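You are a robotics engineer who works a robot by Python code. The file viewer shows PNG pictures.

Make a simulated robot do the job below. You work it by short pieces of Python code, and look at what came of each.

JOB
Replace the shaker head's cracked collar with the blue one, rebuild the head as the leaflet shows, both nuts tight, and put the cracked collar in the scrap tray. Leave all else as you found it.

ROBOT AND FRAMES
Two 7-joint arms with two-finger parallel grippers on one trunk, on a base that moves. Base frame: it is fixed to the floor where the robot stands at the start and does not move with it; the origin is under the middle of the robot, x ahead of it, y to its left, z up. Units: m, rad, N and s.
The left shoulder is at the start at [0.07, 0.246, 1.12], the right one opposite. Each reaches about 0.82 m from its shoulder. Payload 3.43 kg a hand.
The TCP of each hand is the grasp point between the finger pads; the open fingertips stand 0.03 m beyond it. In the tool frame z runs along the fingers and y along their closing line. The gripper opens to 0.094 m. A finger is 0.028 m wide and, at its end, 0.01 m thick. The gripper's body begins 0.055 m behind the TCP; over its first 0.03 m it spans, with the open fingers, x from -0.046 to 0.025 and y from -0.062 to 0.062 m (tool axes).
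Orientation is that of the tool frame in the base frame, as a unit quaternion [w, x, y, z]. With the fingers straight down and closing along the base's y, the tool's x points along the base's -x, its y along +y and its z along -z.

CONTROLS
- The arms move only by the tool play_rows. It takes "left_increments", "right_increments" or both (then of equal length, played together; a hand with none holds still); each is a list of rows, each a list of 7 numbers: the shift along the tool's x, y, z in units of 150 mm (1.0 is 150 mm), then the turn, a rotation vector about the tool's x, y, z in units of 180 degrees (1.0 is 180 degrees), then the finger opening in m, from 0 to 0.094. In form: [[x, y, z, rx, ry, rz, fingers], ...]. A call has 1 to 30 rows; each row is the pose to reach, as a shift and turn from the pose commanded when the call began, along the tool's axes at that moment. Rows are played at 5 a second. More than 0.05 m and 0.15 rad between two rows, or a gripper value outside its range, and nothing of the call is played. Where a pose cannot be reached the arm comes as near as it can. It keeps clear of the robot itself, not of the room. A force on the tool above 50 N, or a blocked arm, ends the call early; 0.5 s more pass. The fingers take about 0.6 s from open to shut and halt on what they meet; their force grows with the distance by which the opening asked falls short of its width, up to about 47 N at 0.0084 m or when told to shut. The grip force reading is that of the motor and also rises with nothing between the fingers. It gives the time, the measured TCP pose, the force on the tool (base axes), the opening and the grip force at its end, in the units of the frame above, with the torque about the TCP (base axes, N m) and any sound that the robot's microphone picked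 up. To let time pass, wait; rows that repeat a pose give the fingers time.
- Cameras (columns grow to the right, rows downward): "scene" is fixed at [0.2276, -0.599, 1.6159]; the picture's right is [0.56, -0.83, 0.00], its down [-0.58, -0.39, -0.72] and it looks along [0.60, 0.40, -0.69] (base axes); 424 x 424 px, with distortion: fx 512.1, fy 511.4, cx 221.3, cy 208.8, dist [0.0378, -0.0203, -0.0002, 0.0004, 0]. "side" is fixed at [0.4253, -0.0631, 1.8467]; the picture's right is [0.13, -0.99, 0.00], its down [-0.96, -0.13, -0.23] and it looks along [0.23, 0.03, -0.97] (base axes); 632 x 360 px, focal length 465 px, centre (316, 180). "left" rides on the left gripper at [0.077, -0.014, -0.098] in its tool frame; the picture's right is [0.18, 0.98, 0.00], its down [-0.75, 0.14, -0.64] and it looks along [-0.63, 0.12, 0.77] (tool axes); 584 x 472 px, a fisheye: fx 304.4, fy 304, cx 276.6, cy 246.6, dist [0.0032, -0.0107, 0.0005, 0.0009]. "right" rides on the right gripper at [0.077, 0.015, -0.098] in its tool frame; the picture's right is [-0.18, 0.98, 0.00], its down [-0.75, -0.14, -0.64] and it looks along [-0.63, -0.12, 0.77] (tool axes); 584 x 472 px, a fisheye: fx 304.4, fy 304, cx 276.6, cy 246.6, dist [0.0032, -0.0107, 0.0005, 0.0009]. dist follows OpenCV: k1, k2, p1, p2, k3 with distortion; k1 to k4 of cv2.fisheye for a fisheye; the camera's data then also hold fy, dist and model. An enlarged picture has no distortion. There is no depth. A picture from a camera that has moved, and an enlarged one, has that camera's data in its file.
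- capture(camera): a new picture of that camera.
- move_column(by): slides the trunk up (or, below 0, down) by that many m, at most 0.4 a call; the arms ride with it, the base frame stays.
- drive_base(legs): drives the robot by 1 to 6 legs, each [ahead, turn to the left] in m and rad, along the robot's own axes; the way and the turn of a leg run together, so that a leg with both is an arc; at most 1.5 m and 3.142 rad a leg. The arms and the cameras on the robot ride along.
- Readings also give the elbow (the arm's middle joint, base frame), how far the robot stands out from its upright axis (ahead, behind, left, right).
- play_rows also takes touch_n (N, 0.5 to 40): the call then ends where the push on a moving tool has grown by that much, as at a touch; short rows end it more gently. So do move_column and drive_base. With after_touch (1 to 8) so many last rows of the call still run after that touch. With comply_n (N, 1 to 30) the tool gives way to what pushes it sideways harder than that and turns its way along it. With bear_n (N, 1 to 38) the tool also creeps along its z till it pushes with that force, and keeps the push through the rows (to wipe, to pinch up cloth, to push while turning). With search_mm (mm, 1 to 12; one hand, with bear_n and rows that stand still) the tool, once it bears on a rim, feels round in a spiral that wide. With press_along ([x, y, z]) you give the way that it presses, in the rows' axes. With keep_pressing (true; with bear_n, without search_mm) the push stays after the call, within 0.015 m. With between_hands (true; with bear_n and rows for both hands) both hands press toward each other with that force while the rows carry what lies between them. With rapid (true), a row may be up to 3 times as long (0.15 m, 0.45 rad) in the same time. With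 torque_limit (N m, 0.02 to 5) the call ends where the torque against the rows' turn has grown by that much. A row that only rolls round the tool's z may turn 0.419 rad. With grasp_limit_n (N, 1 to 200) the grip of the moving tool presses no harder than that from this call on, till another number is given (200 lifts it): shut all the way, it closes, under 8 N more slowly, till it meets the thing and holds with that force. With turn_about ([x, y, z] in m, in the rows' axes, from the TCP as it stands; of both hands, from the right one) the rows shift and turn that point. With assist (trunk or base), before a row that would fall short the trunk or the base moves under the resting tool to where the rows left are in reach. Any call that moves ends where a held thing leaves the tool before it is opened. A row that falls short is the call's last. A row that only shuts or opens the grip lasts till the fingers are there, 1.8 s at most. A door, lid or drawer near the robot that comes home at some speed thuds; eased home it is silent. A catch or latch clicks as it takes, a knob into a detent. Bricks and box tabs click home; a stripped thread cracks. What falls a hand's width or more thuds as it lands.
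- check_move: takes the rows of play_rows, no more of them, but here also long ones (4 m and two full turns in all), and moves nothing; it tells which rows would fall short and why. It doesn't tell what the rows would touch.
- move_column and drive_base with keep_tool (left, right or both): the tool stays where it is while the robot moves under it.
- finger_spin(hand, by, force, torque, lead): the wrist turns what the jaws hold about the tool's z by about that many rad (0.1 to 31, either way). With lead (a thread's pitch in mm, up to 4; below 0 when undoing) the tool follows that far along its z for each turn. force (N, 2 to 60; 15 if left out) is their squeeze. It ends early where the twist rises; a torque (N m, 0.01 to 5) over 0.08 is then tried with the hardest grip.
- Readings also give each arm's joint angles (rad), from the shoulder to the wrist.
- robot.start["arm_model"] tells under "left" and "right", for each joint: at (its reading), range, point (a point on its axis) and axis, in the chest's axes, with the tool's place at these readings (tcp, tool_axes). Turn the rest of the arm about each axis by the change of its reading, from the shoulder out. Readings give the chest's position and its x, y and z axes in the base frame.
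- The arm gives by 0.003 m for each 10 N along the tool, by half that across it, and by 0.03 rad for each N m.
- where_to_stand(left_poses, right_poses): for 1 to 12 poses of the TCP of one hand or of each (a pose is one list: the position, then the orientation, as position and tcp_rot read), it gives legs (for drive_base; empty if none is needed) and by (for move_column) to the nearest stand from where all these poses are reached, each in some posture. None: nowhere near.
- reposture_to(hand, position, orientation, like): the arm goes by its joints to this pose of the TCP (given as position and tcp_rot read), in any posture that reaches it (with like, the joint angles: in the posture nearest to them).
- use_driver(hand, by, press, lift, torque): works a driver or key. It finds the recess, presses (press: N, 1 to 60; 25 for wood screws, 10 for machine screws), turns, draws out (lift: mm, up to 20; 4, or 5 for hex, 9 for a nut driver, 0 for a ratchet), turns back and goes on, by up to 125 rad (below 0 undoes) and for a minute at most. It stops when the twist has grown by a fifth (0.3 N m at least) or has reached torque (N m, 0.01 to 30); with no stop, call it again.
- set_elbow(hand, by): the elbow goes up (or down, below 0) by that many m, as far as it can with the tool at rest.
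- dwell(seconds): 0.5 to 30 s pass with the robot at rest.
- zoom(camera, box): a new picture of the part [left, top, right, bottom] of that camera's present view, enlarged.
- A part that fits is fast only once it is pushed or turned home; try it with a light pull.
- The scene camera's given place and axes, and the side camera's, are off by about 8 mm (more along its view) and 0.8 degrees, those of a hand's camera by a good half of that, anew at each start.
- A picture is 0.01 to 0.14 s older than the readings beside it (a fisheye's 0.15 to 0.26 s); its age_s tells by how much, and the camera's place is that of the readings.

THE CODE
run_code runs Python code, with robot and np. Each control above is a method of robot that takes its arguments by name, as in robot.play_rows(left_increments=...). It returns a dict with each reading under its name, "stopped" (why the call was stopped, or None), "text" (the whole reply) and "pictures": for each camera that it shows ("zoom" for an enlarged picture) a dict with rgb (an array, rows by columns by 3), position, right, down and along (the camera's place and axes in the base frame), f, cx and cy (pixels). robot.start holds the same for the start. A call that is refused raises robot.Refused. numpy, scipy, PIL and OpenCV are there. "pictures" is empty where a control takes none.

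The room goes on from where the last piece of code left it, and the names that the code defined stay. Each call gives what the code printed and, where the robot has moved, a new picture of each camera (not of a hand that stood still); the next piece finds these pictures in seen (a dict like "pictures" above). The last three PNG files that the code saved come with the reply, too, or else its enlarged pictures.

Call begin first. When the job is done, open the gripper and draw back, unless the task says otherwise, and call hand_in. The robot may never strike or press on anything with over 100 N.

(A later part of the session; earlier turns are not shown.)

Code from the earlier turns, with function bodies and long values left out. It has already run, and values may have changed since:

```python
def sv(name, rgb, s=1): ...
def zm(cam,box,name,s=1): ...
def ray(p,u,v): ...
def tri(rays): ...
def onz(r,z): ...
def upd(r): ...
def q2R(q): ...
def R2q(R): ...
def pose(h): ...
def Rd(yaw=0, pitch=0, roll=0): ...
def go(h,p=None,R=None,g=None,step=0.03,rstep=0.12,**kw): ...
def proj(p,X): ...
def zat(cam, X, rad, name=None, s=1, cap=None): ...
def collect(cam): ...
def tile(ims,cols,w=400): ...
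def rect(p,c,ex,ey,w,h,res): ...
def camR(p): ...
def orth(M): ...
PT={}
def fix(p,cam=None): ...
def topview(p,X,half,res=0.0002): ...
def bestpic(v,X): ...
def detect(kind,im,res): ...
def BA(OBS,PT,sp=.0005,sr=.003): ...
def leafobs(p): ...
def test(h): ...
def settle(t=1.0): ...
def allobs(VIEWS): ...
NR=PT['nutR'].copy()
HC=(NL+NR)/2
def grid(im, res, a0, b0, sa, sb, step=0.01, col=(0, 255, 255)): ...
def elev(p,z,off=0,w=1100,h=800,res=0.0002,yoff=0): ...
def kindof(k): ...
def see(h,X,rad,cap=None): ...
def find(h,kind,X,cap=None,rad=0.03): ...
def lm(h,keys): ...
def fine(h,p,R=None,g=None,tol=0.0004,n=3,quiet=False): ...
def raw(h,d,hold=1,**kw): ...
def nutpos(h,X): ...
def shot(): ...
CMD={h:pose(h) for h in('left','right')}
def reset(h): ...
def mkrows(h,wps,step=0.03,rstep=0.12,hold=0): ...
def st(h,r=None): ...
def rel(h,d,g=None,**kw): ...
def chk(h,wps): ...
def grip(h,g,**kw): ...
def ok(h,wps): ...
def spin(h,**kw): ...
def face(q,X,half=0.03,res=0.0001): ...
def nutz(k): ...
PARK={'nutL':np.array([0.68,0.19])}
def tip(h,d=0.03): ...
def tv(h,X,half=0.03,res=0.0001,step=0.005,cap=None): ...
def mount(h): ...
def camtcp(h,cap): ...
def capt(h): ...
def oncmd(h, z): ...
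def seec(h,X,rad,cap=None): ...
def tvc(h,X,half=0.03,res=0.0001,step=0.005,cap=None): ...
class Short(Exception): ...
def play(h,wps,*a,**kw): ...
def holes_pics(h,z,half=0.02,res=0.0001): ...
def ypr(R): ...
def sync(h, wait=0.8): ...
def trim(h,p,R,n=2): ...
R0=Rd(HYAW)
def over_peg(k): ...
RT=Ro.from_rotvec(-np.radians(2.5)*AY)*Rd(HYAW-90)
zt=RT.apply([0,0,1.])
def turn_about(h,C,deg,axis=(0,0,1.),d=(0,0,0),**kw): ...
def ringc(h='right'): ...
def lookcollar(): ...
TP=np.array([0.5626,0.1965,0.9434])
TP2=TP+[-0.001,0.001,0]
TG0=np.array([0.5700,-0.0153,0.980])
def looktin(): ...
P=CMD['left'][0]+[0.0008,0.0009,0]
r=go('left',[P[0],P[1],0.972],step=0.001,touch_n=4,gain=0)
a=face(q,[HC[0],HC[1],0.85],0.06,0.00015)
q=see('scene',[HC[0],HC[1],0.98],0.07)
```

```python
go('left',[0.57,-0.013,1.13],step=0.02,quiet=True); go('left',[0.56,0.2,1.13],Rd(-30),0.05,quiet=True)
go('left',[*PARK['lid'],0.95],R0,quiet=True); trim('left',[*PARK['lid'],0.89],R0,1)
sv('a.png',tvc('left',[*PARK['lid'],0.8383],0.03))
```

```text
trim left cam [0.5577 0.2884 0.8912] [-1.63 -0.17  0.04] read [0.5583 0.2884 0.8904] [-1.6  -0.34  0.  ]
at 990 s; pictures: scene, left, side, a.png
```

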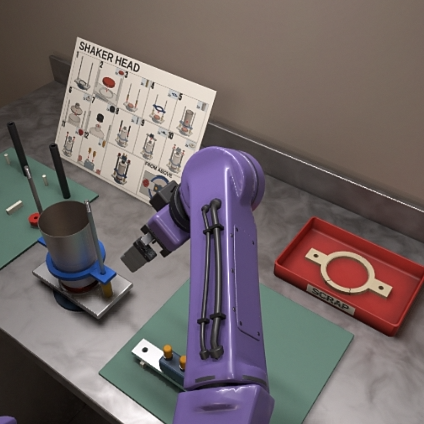

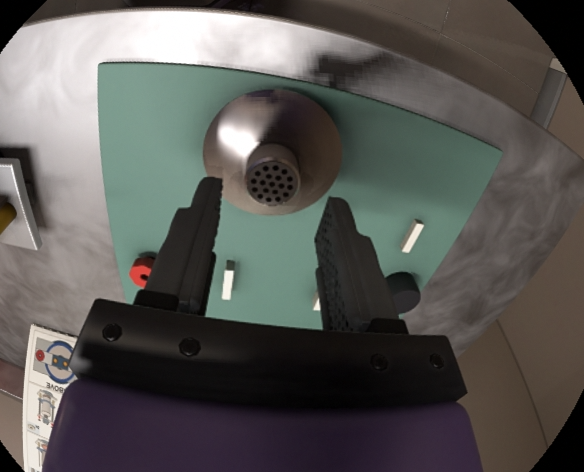

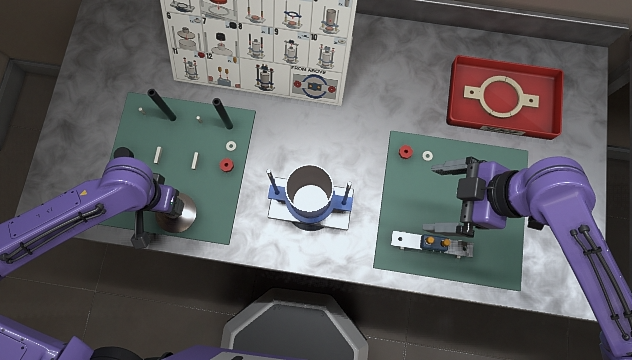

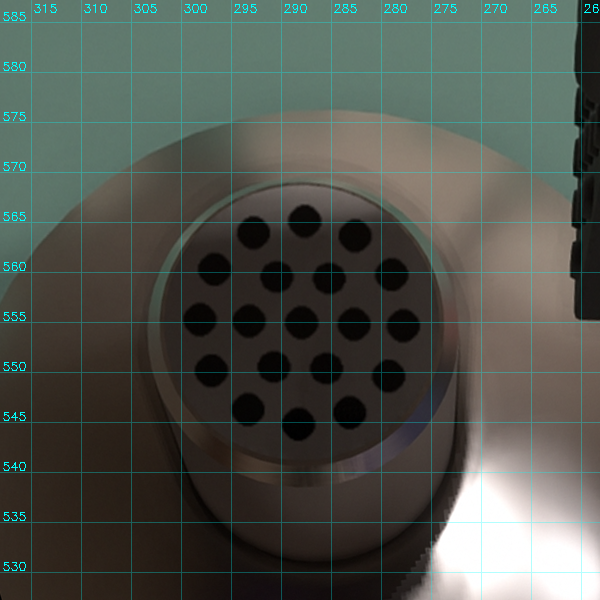

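```python
r=go('left',[0.5556,0.288,0.851],R0,step=0.005,touch_n=4,gain=0); assert not r['stopped']
grip('left',0.025); rel('left',[0,0,0.02],step=0.005,gain=0)
play('left',[([0.5556,0.288,1.16],None,None),([HC[0],HC[1],1.16],None,None)],step=0.024,quiet=True)
r=go('left',[HC[0],HC[1],1.06],step=0.008,touch_n=4); assert not r['stopped']
trim('left',[HC[0],HC[1],1.047],R0,1)
def looklid():
    cap=capt('left'); z=CMD['left'][0][2]
    sv('a.png',np.hstack([tvc('left',[HC[0],HC[1],z-0.0525],0.06,0.00015,cap=cap),tvc('left',[HC[0],HC[1],0.9745],0.06,0.00015,cap=cap)]))
    q=see('right',[HC[0],HC[1],0.98],0.08); a=face(q,[HC[0],HC[1],0.98],0.06,0.00015)
    q=see('scene',[HC[0],HC[1],0.98],0.08); sv('b.png',np.hstack([a,face(q,[HC[0],HC[1],0.98],0.06,0.00015)]))
looklid()
```

```text
[left t=992.3] p=[0.558  0.2892 0.8509] cmd=[0.5556 0.288  0.851 ] ypr=[-1.6 -0.3  0. ] F=[0.2, 0.7, 0.0] M=[-0.01, 0.01, -0.01] gap=0.0496 gf=0.0
[left t=993.5] p=[0.558  0.2891 0.8508] cmd=[0.5556 0.288  0.851 ] ypr=[-1.5 -0.1  0.2] F=[0.5, 0.1, -0.2] M=[0.04, -0.01, 0.03] gap=0.0308 gf=28.0
[left t=994.8] p=[0.5561 0.2878 0.8723] cmd=[0.5556 0.288  0.871 ] ypr=[-1.5 -0.1  0.1] F=[-0.4, 0.3, -1.2] M=[-0.01, -0.05, -0.04] gap=0.0308 gf=28.6
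[left t=1005.2] p=[ 0.6149 -0.0151  1.0607] cmd=[ 0.6146 -0.016   1.0602] ypr=[-1.5 -0.1  0.1] F=[0.6, 0.3, -1.1] M=[0.01, 0.01, 0.02] gap=0.0308 gf=28.7
  trim left cam [ 0.6157 -0.0162  1.0483] [-2.07  0.19 -0.12] read [ 0.6159 -0.0167  1.0476] [-2.06  0.11 -0.35]
at 1007 s; pictures: scene, left, side, a.png, b.png
```

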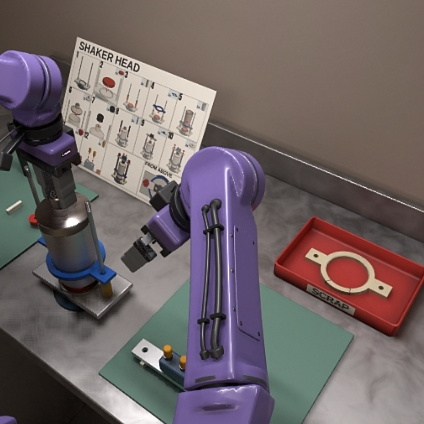

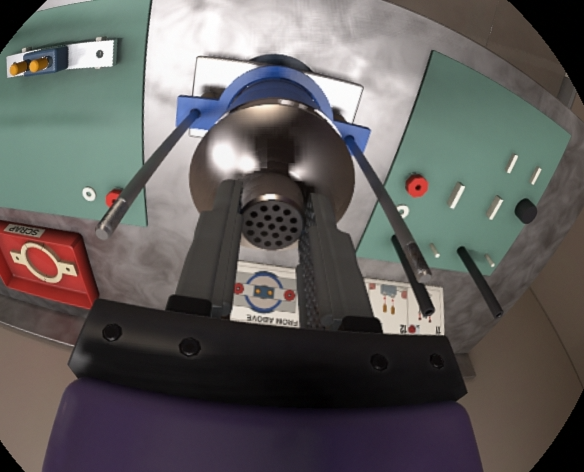

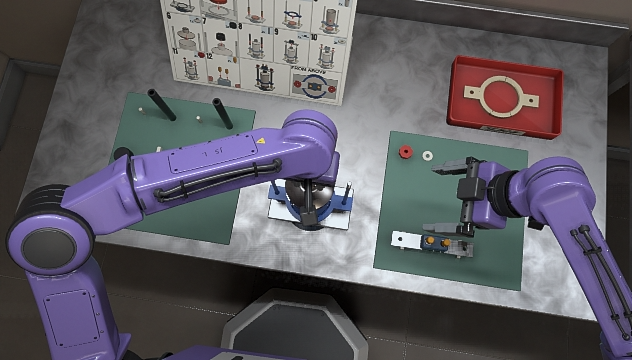

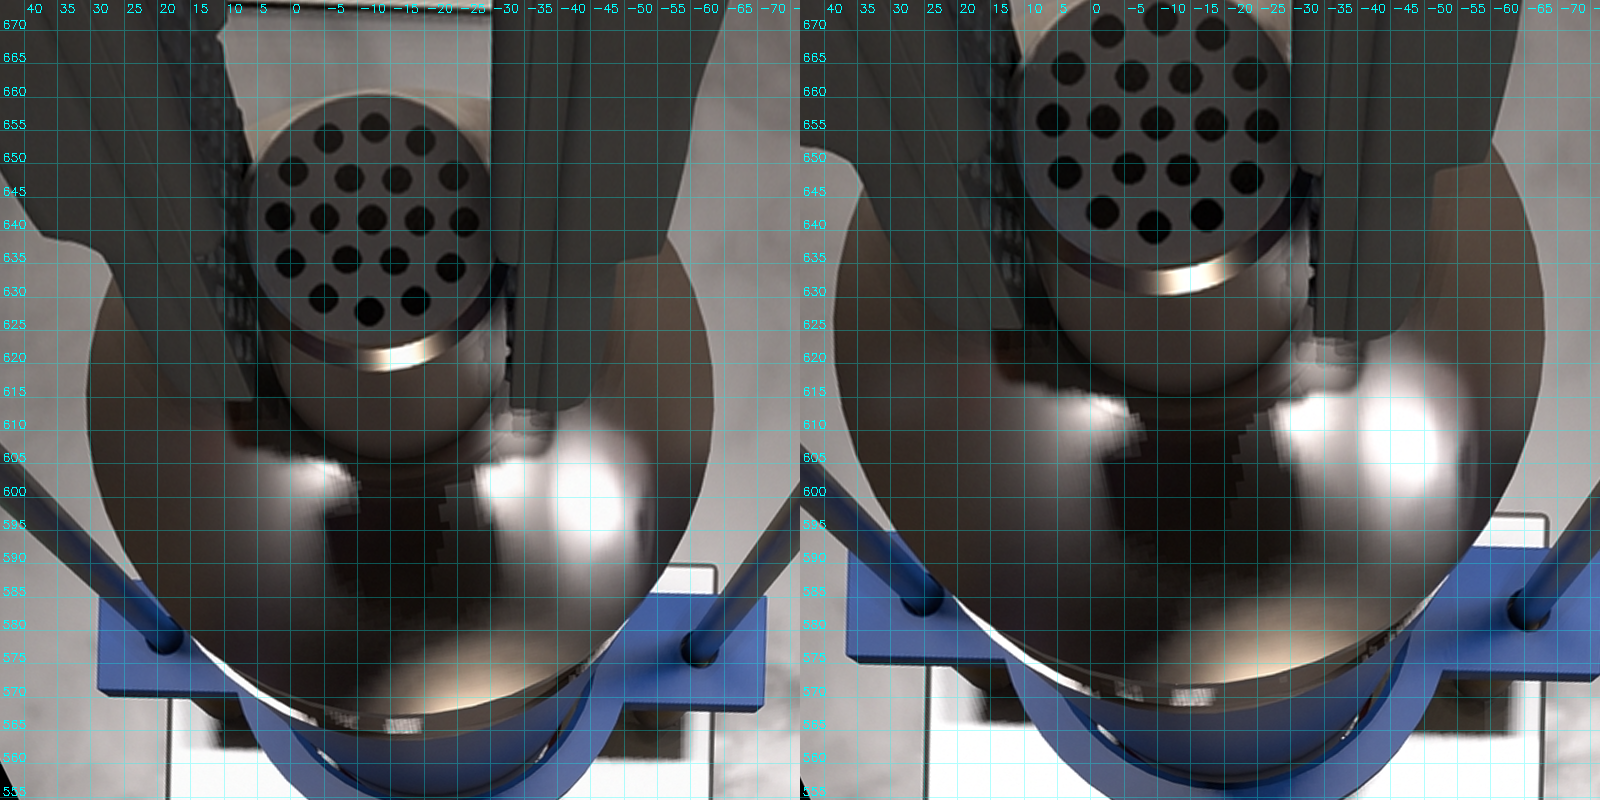

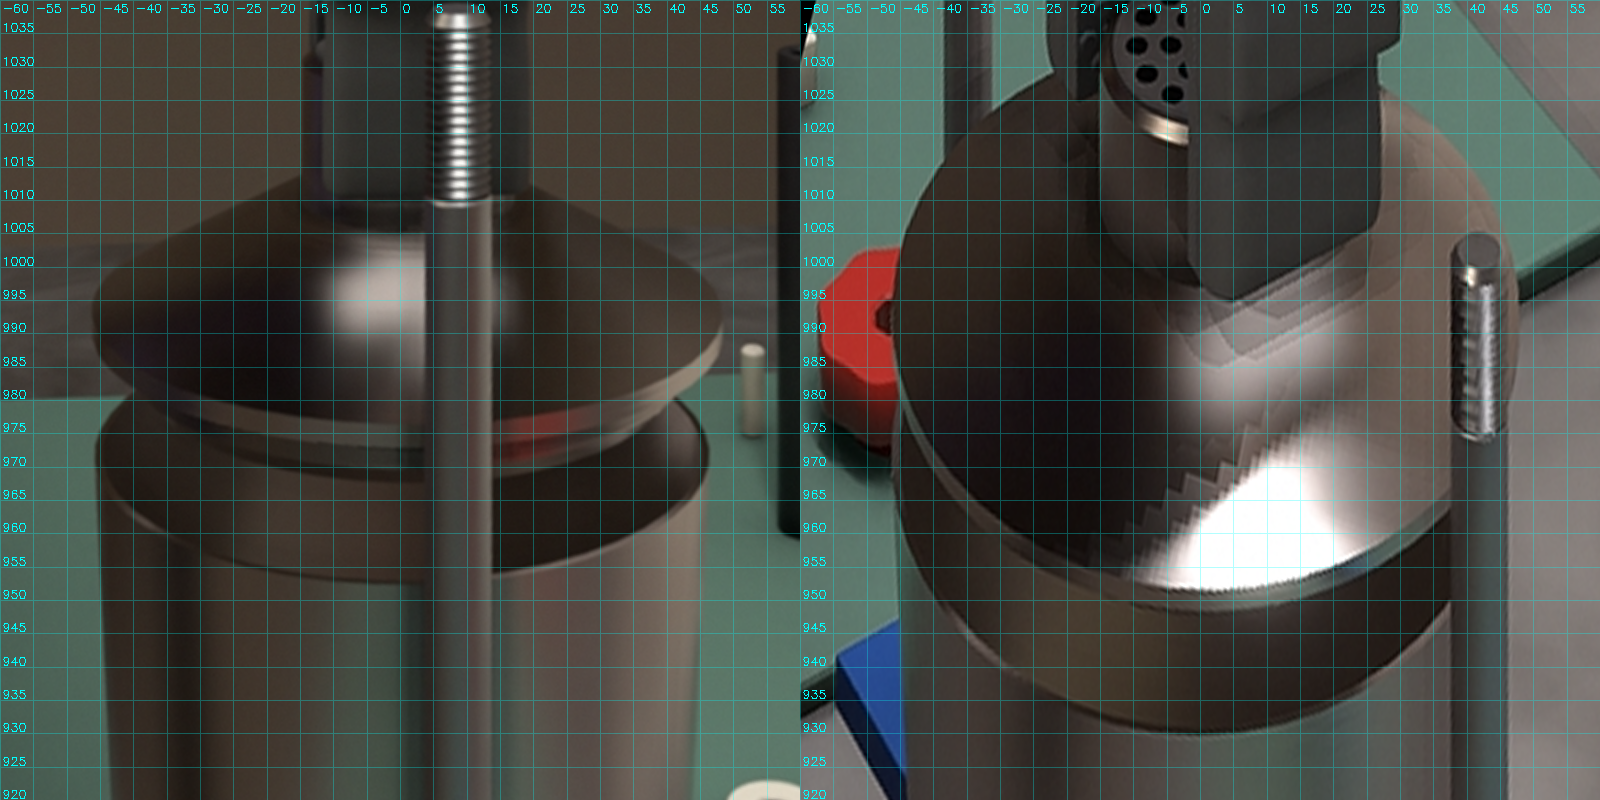

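```python
P=CMD['left'][0]+[-0.0008,0.0003,0]
r=go('left',[P[0],P[1],1.018],step=0.001,touch_n=5,gain=0); settle(0.6); st('left'); assert r['stopped'] and CMD['left'][0][2]<1.031
grip('left',0.05,quiet=True); rel('left',[0,0,0.06],step=0.012,quiet=True); settle()
a=tvc('left',[HC[0],HC[1],1.0145],0.03)
q=see('right',[HC[0],HC[1],0.98],0.08); b=face(q,[HC[0],HC[1],1.0],0.06,0.00015)
q=see('scene',[HC[0],HC[1],1.0],0.06); sv('b.png',np.hstack([b,face(q,[HC[0],HC[1],1.0],0.06,0.00015)]))
play('left',[([HC[0],HC[1],1.13],None,0.056),([0.62,0.38,1.13],None,None),([*PARK['cap'],1.0],None,None),([*PARK['cap'],0.88],None,None)],quiet=True,step=0.032)
trim('left',[*PARK['cap'],0.862],R0,1)
sv('a.png',np.hstack([a,tvc('left',[*PARK['cap'],0.812],0.03)]))
```

```text
[left t=1012.6] p=[ 0.6147 -0.0159  1.0289] cmd=[ 0.6147 -0.0159  1.0289] ypr=[-2.1  0.   0. ] F=[0.0, 0.2, 0.9] M=[0.02, -0.09, -0.01] gap=0.0308 gf=27.8 STOP=stopped in row 24 (left hand): the force on the tool changed by as much as was asked; the commanded pose now lies on the row's line, as far along as the tool got
   > stopped in row 24 (left hand): the force on the tool changed by as much as was asked; the commanded pose now lies on the row's line, as far along as the tool got
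[left t=1013.2] p=[ 0.6147 -0.0159  1.029 ] cmd=[ 0.6147 -0.0159  1.0289] ypr=[-2.1  0.1 -0.1] F=[-0.2, 1.4, 2.0] M=[0.06, -0.09, 0.02] gap=0.0308 gf=28.0
  trim left cam [0.6751 0.4365 0.8619] [-1.66  0.05 -0.05] read [0.6757 0.4362 0.8625] [-1.6   0.11 -0.12]
at 1025 s; pictures: scene, left, side, b.png, a.png
```

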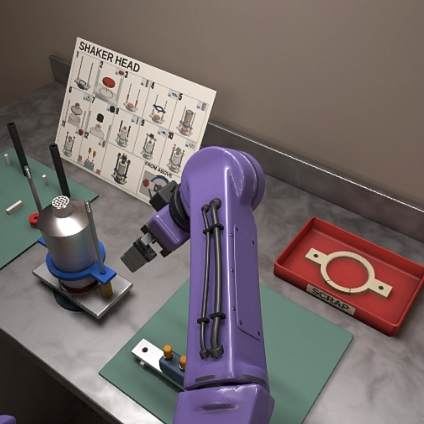

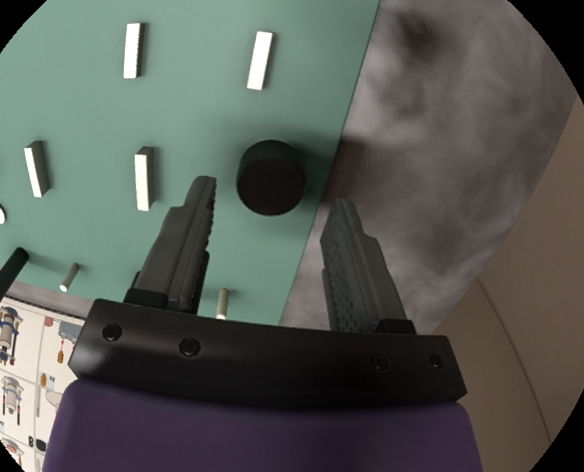

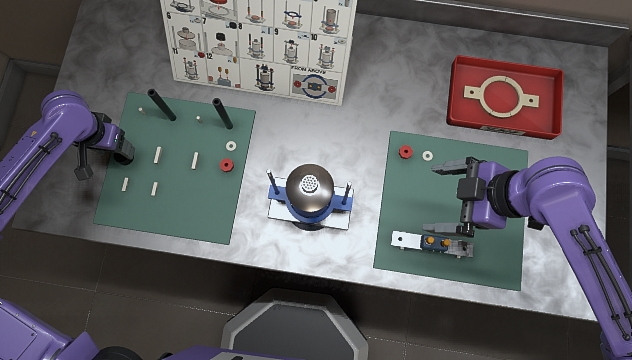

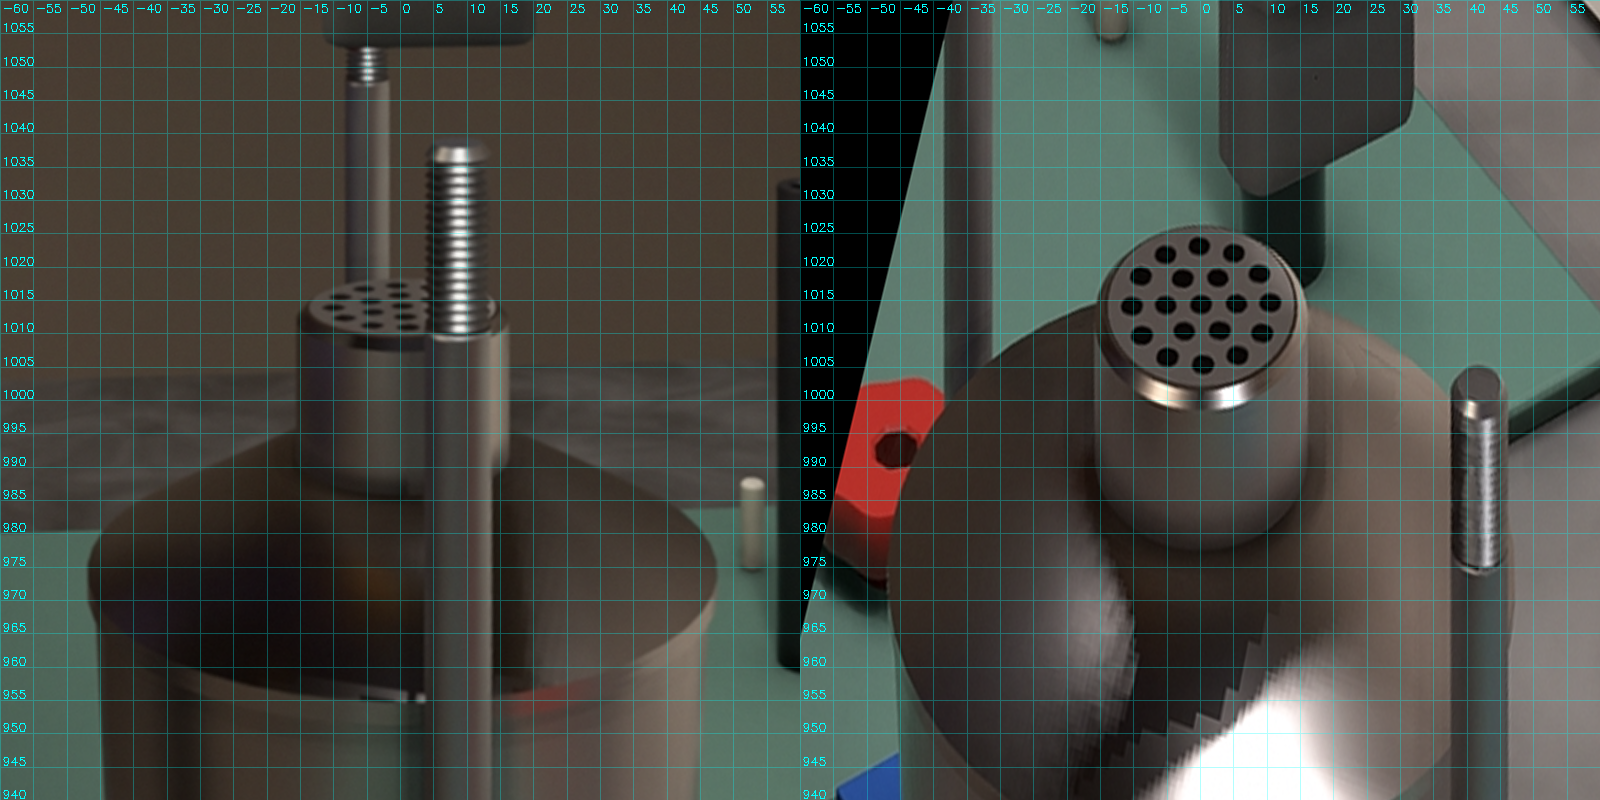

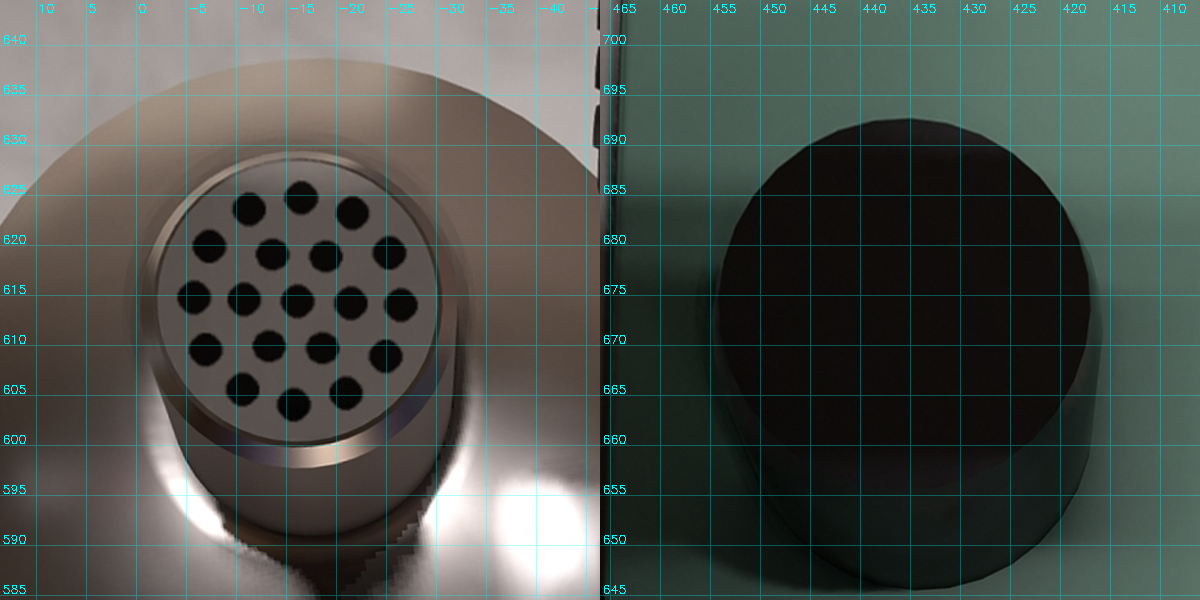

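```python
r=go('left',[0.674,0.4357,0.824],R0,step=0.005,touch_n=4,gain=0); assert not r['stopped']
grip('left',0.035); rel('left',[0,0,0.02],step=0.005,gain=0,quiet=True)
play('left',[([0.674,0.4357,1.0],None,None),([0.62,0.38,1.13],None,None),([HC[0],HC[1],1.13],None,None)],step=0.028,quiet=True)
r=go('left',[HC[0],HC[1],1.07],step=0.008,touch_n=4,quiet=True); assert not r['stopped']
trim('left',[HC[0],HC[1],1.06],R0,1)
def look2(X,half=0.035,res=0.0001):
    q=see('right',X,half*1.3); a=face(q,X,half,res)
    q=see('scene',X,half*1.3); return np.hstack([a,face(q,X,half,res)])
sv('b.png',look2([HC[0],HC[1],1.02]))
cap=capt('left'); sv('a.png',np.hstack([tvc('left',[HC[0],HC[1],1.0235],0.035,cap=cap),tvc('left',[HC[0],HC[1],0.991],0.035,cap=cap)]))
```

```text
[left t=1026.7] p=[0.6757 0.4357 0.8253] cmd=[0.674  0.4357 0.824 ] ypr=[-1.6  0.1 -0. ] F=[0.7, -0.6, 1.1] M=[0.01, -0.02, -0.02] gap=0.0557 gf=0.0
[left t=1027.9] p=[0.6746 0.4351 0.8235] cmd=[0.674  0.4357 0.824 ] ypr=[-1.6  0.1 -0. ] F=[-1.3, -0.4, 0.3] M=[0.01, -0.02, -0.01] gap=0.039 gf=23.3
  trim left cam [ 0.6139 -0.0179  1.0601] [-1.63  0.07 -0.13] read [ 0.6143 -0.0171  1.0613] [-1.6  0.   0. ]
at 1041 s; pictures: scene, left, side, b.png, a.png
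```

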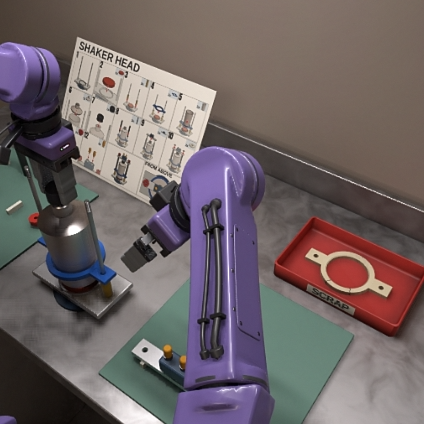

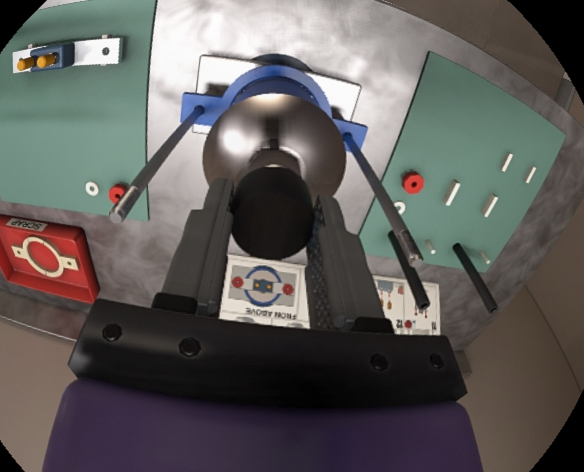

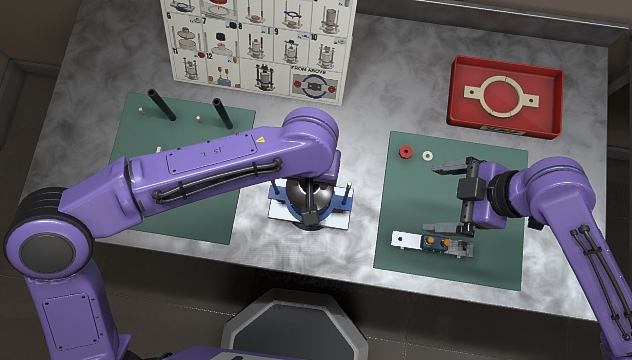

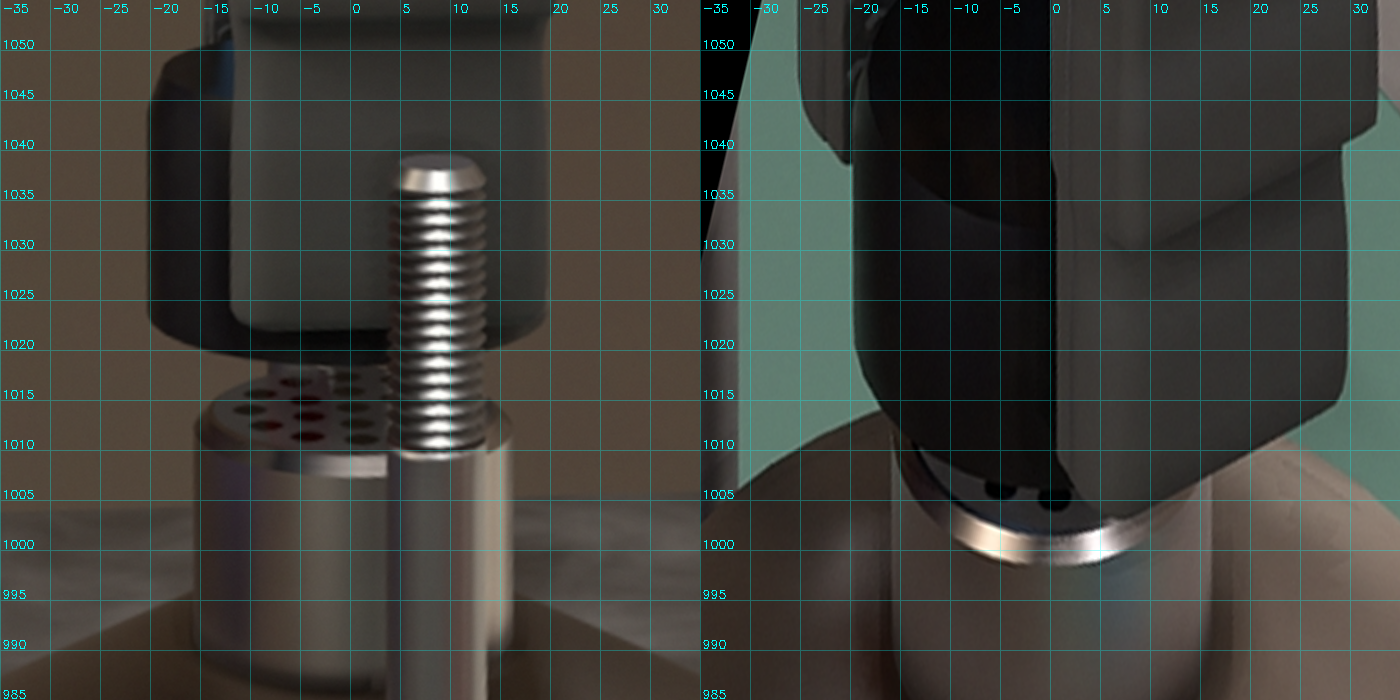

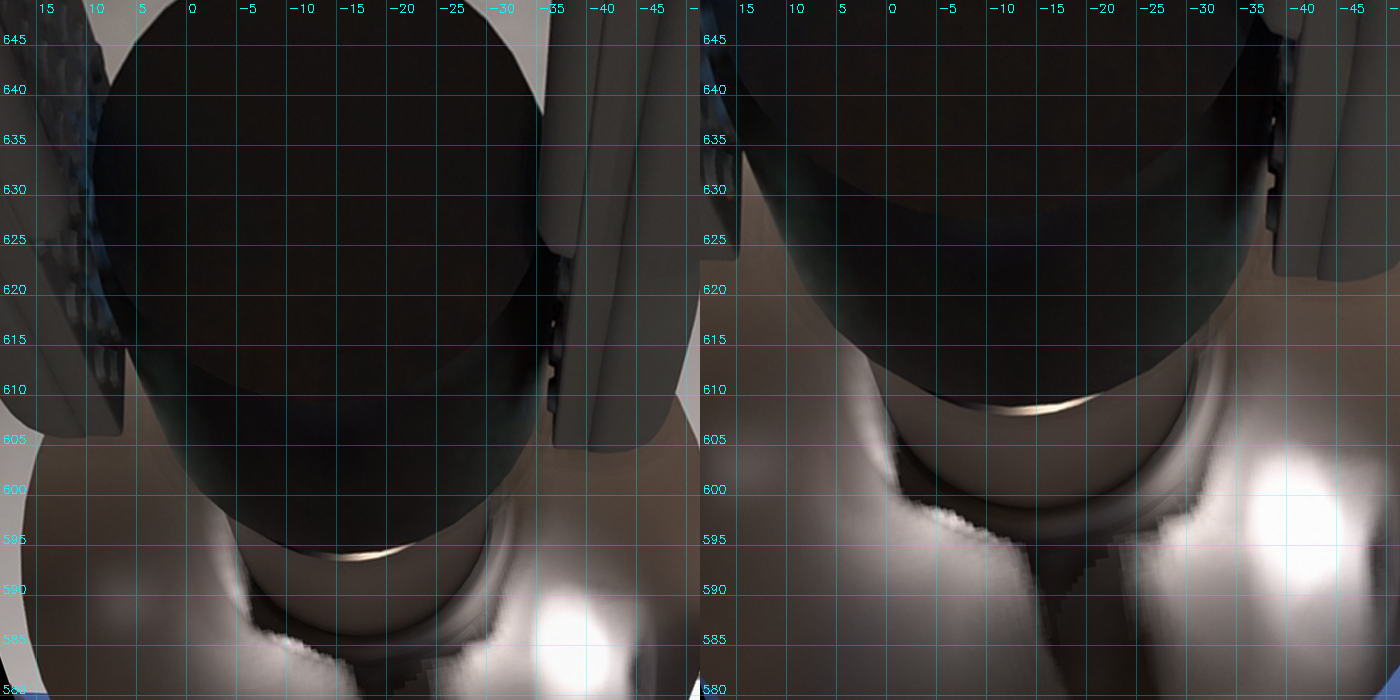

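```python
P=CMD['left'][0]+[0.0006,0.0008,0]
r=go('left',[P[0],P[1],1.02],step=0.0014,touch_n=5,gain=0); settle(0.6); st('left'); assert r['stopped'] and CMD['left'][0][2]<1.034
grip('left',0.056,quiet=True); rel('left',[0,0,0.06],step=0.012,quiet=True); settle()
sv('b.png',look2([HC[0],HC[1],1.0],0.06,0.00015))
go('left',[HC[0],HC[1],1.13],g=0.032,quiet=True)
r=upd(robot.move_column(by=0.05)); reset('left'); reset('right')
X=PT['peg1']; play('left',[([0.74,0.19,1.13],R0,None),([X[0],X[1],1.01],None,None)],quiet=True)
trim('left',[X[0],X[1],0.985],R0,2)
sv('a.png',tvc('left',[X[0],X[1],0.9355],0.02))
```

```text
[left t=1046.2] p=[ 0.6164 -0.0171  1.0292] cmd=[ 0.6164 -0.0171  1.0292] ypr=[-1.6  0.   0.1] F=[-0.3, 0.5, 0.2] M=[0.0, 0.0, -0.02] gap=0.039 gf=23.3 STOP=stopped in row 26 (left hand): the force on the tool changed by as much as was asked; the commanded pose now lies on the row's line, as far along as the tool got
   > stopped in row 26 (left hand): the force on the tool changed by as much as was asked; the commanded pose now lies on the row's line, as far along as the tool got
[left t=1046.8] p=[ 0.6163 -0.0171  1.0292] cmd=[ 0.6164 -0.0171  1.0292] ypr=[-1.6  0.   0. ] F=[0.2, -0.3, 0.5] M=[0.03, 0.01, 0.02] gap=0.039 gf=23.8
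  trim left cam [0.7815 0.2017 0.984 ] [-1.65  0.32 -0.14] read [0.7814 0.2022 0.986 ] [-1.6   0.23 -0.12]
at 1060 s; pictures: scene, right, left, side, b.png, a.png
```

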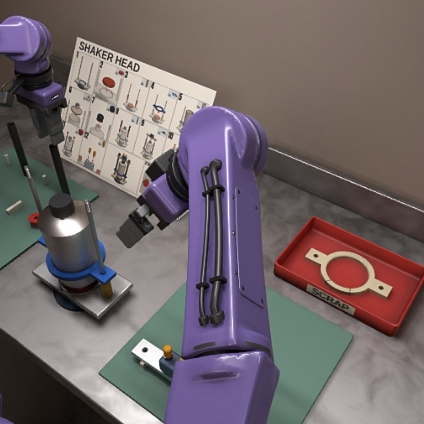

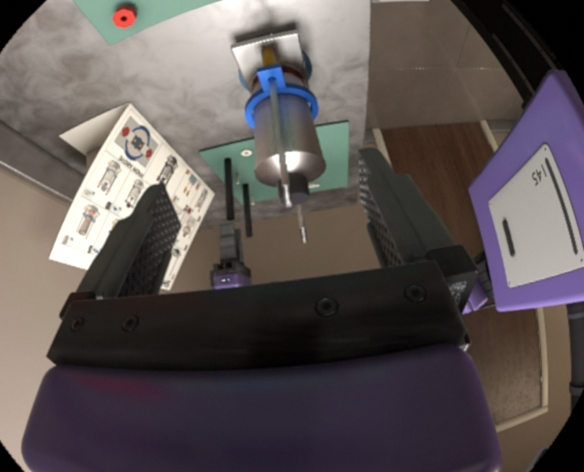

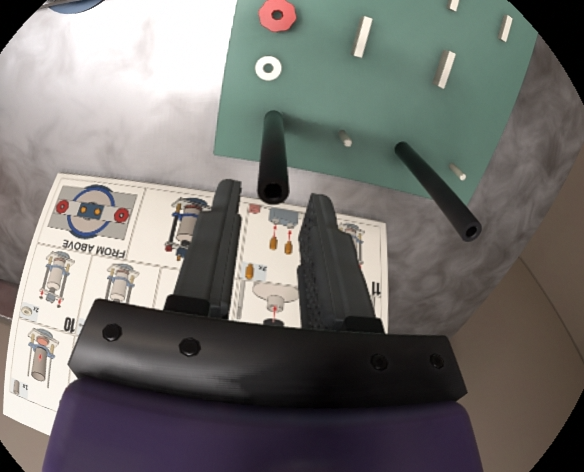

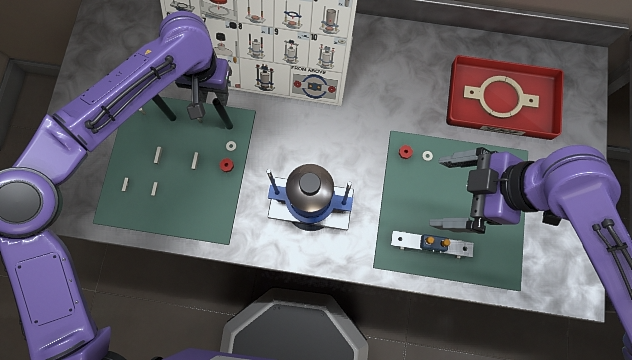

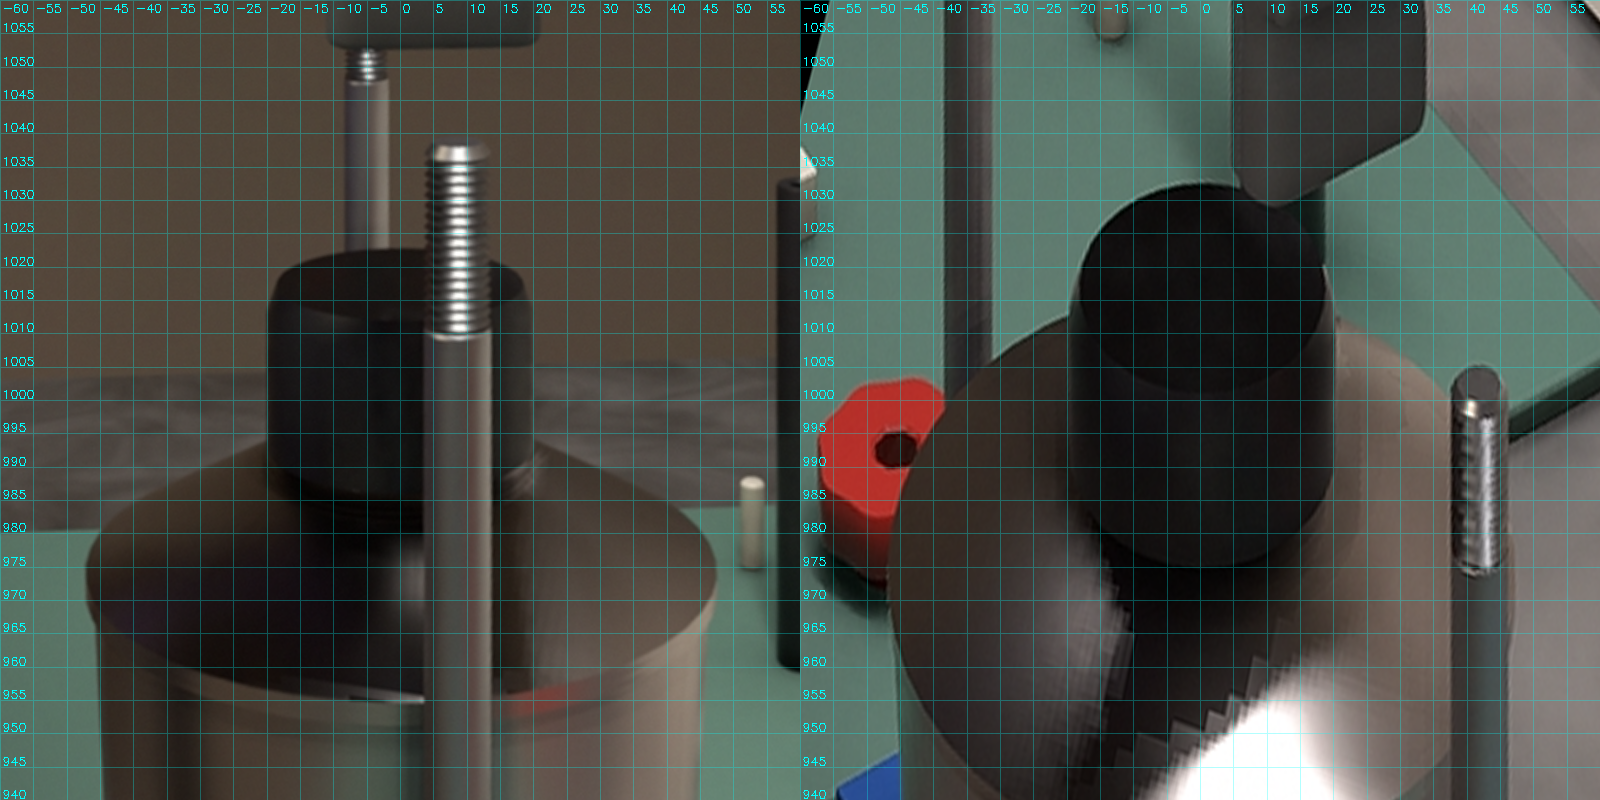

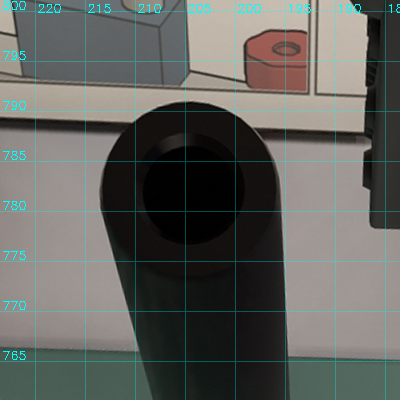

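```python
def take_sleeve(x,y):
    r=go('left',[x,y,0.942],R0,step=0.005,touch_n=4,gain=0); assert not r['stopped']
    grip('left',0.012); r=go('left',[x,y,0.99],step=0.004,touch_n=8,gain=0); assert not r['stopped']
def over_rod(X):
    P=CMD['left'][0]
    play('left',[([P[0],P[1],1.12],None,None),([0.69,0.16,1.245],None,None),([X[0],X[1],1.245],None,None)],step=0.025,quiet=True)
    trim('left',[X[0],X[1],1.219],R0,2); looksl(X)
def looksl(X):
    cap=capt('left'); zb=CMD['left'][0][2]-0.154
    a=np.hstack([tvc('left',[X[0],X[1],zb],0.02,0.00007,cap=cap),tvc('left',[X[0],X[1],1.026],0.02,0.00007,cap=cap)]); sv('a.png',a)
    sv('b.png',look2([X[0],X[1],1.06],0.025,0.00007))
take_sleeve(0.7817,0.2042); over_rod(NR)
```

```text
[left t=1062.1] p=[0.7828 0.2045 0.9409] cmd=[0.7817 0.2042 0.942 ] ypr=[-1.6  0.5 -0. ] F=[0.9, 0.9, -0.3] M=[0.01, 0.02, -0.01] gap=0.032 gf=0.0
[left t=1063.3] p=[0.7828 0.2044 0.941 ] cmd=[0.7817 0.2042 0.942 ] ypr=[-1.6  0.1 -0.5] F=[-0.7, 0.6, -0.2] M=[-0.01, 0.01, 0.02] gap=0.0169 gf=28.2
[left t=1066.2] p=[0.7836 0.2042 0.9895] cmd=[0.7817 0.2042 0.99  ] ypr=[-1.6  0.1 -0.5] F=[0.1, 0.1, -0.6] M=[-0.03, -0.01, 0.04] gap=0.0169 gf=28.1
  trim left cam [ 0.6118 -0.0889  1.2186] [-2.08 -0.11  0.24] read [ 0.6139 -0.0886  1.2182] [-1.95 -0.11  0.12]
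at 1075 s; pictures: scene, left, side, a.png, b.png
```

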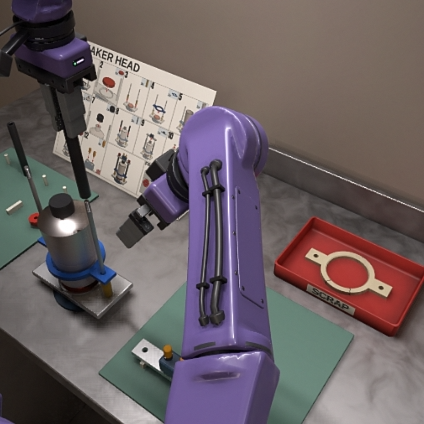

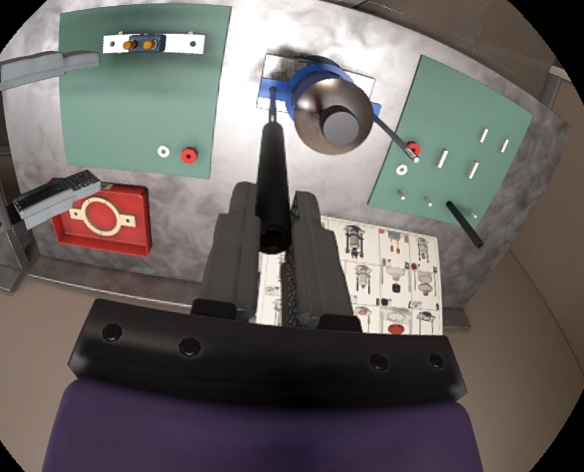

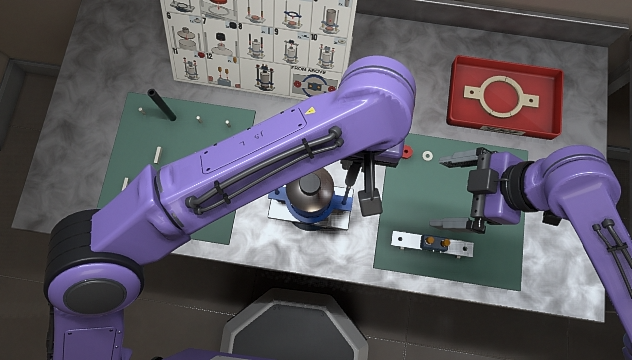

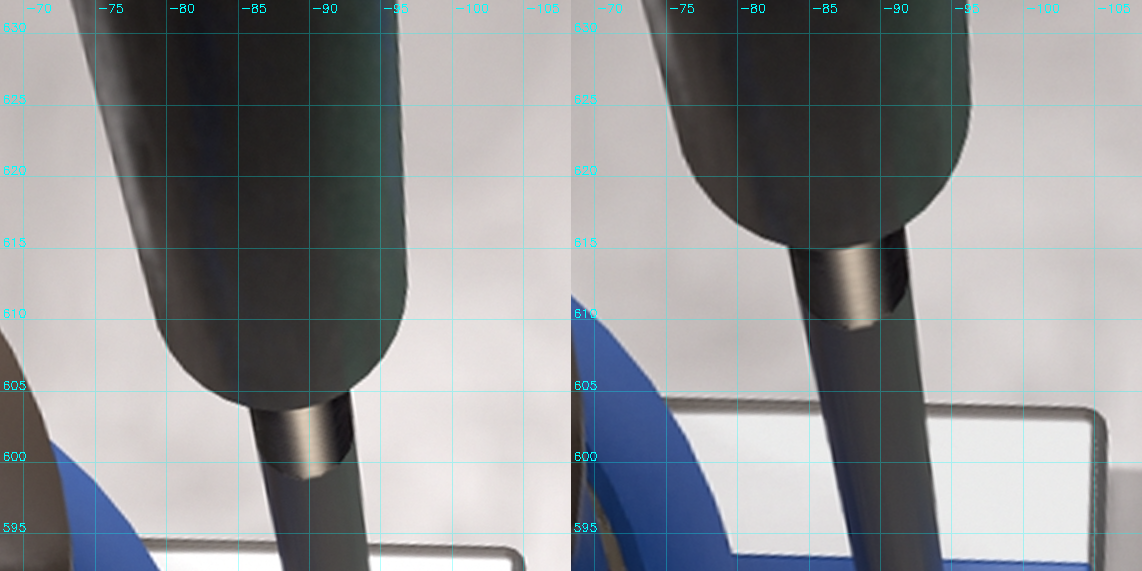

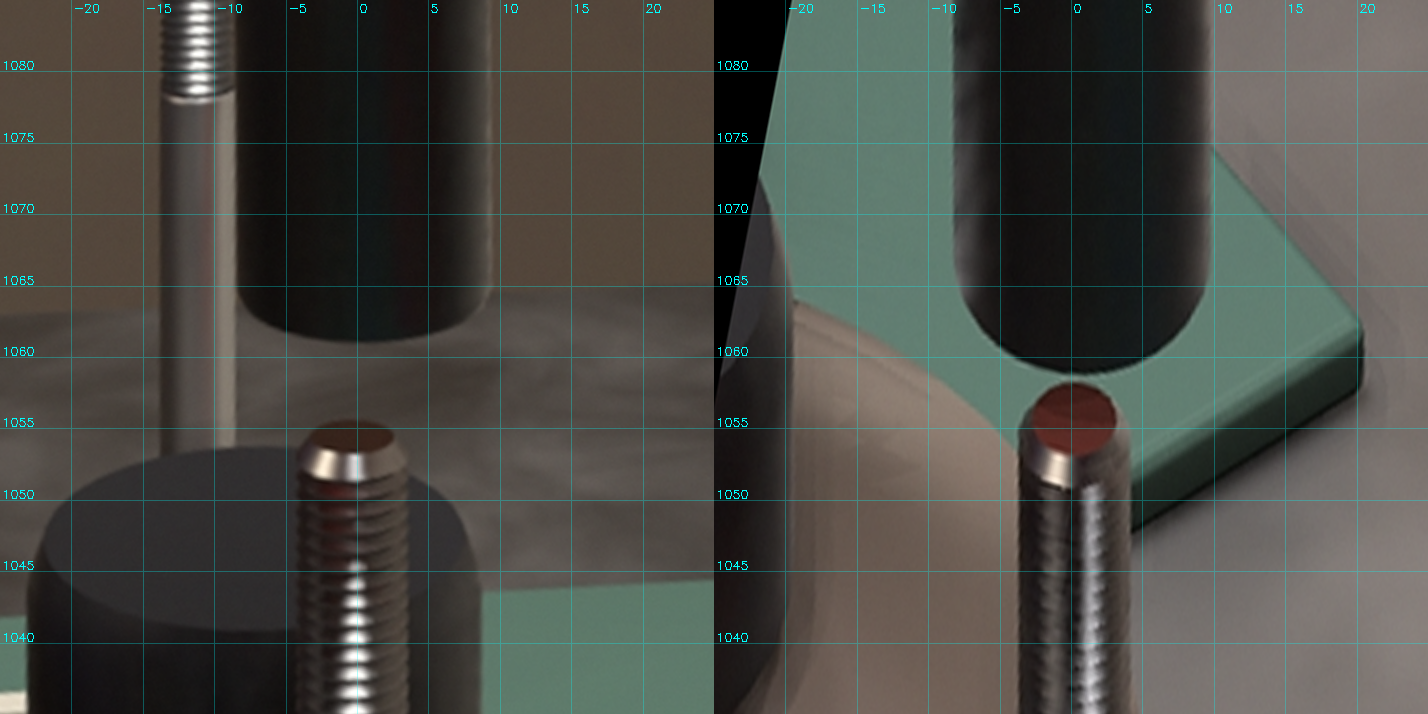

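```python
def put_sleeve(d):
    P=CMD['left'][0]+np.array([*d,0])
    r=go('left',[P[0],P[1],1.195],step=0.001,touch_n=4,gain=0); assert not r['stopped']
    for z in (1.12,1.042):
        r=go('left',[P[0],P[1],z],step=0.004,touch_n=6,gain=0); assert not r['stopped']
    r=go('left',[P[0],P[1],1.02],step=0.001,touch_n=4,gain=0); settle(0.6); st('left'); assert r['stopped'] and CMD['left'][0][2]<1.035
    grip('left',0.032,quiet=True); go('left',[P[0],P[1],1.13],step=0.012,quiet=True)
put_sleeve((-0.0007,-0.0001)); settle()
sv('b.png',np.vstack([look2([NR[0],NR[1],1.03],0.03),look2([NR[0],NR[1],0.877],0.03)]))
X=PT['peg3']; play('left',[([0.74,0.3,1.13],R0,None),([X[0],X[1],1.01],None,None)],quiet=True)
trim('left',[X[0],X[1],0.985],R0,2)
sv('a.png',tvc('left',[X[0],X[1],0.9355],0.02))
```

```text
[left t=1080.6] p=[ 0.6129 -0.0885  1.1954] cmd=[ 0.6117 -0.0885  1.195 ] ypr=[-1.9 -0.1  0.1] F=[0.3, 0.3, -0.3] M=[0.01, 0.0, 0.0] gap=0.0169 gf=27.3
[left t=1085.0] p=[ 0.6119 -0.0896  1.1198] cmd=[ 0.6117 -0.0885  1.12  ] ypr=[-1.9 -0.1  0.1] F=[0.2, -0.4, -0.3] M=[0.03, -0.01, -0.05] gap=0.0169 gf=28.2
[left t=1089.5] p=[ 0.6128 -0.0895  1.0417] cmd=[ 0.6117 -0.0885  1.042 ] ypr=[-1.9 -0.1  0.1] F=[-0.7, 0.0, -0.6] M=[-0.01, 0.0, 0.01] gap=0.0169 gf=27.7
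[left t=1093.2] p=[ 0.6131 -0.0892  1.0302] cmd=[ 0.6131 -0.0892  1.0302] ypr=[-1.9  0.   0.1] F=[-0.1, 1.0, -0.5] M=[0.0, 0.03, 0.0] gap=0.0169 gf=28.1 STOP=stopped in row 16 (left hand): the force on the tool changed by as much as was asked; the commanded pose now lies on the row's line, as far along as the tool got
   > stopped in row 16 (left hand): the force on the tool changed by as much as was asked; the commanded pose now lies on the row's line, as far along as the tool got
[left t=1093.8] p=[ 0.613  -0.0892  1.0302] cmd=[ 0.6131 -0.0892  1.0302] ypr=[-1.9 -0.1  0.1] F=[-0.3, 0.5, -0.3] M=[0.01, -0.03, -0.04] gap=0.0169 gf=28.0
  trim left cam [0.7848 0.3437 0.9847] [-2.04  0.26  0.19] read [0.7857 0.3436 0.9851] [-2.06  0.23  0.22]
at 1107 s; pictures: scene, left, side, b.png, a.png
```

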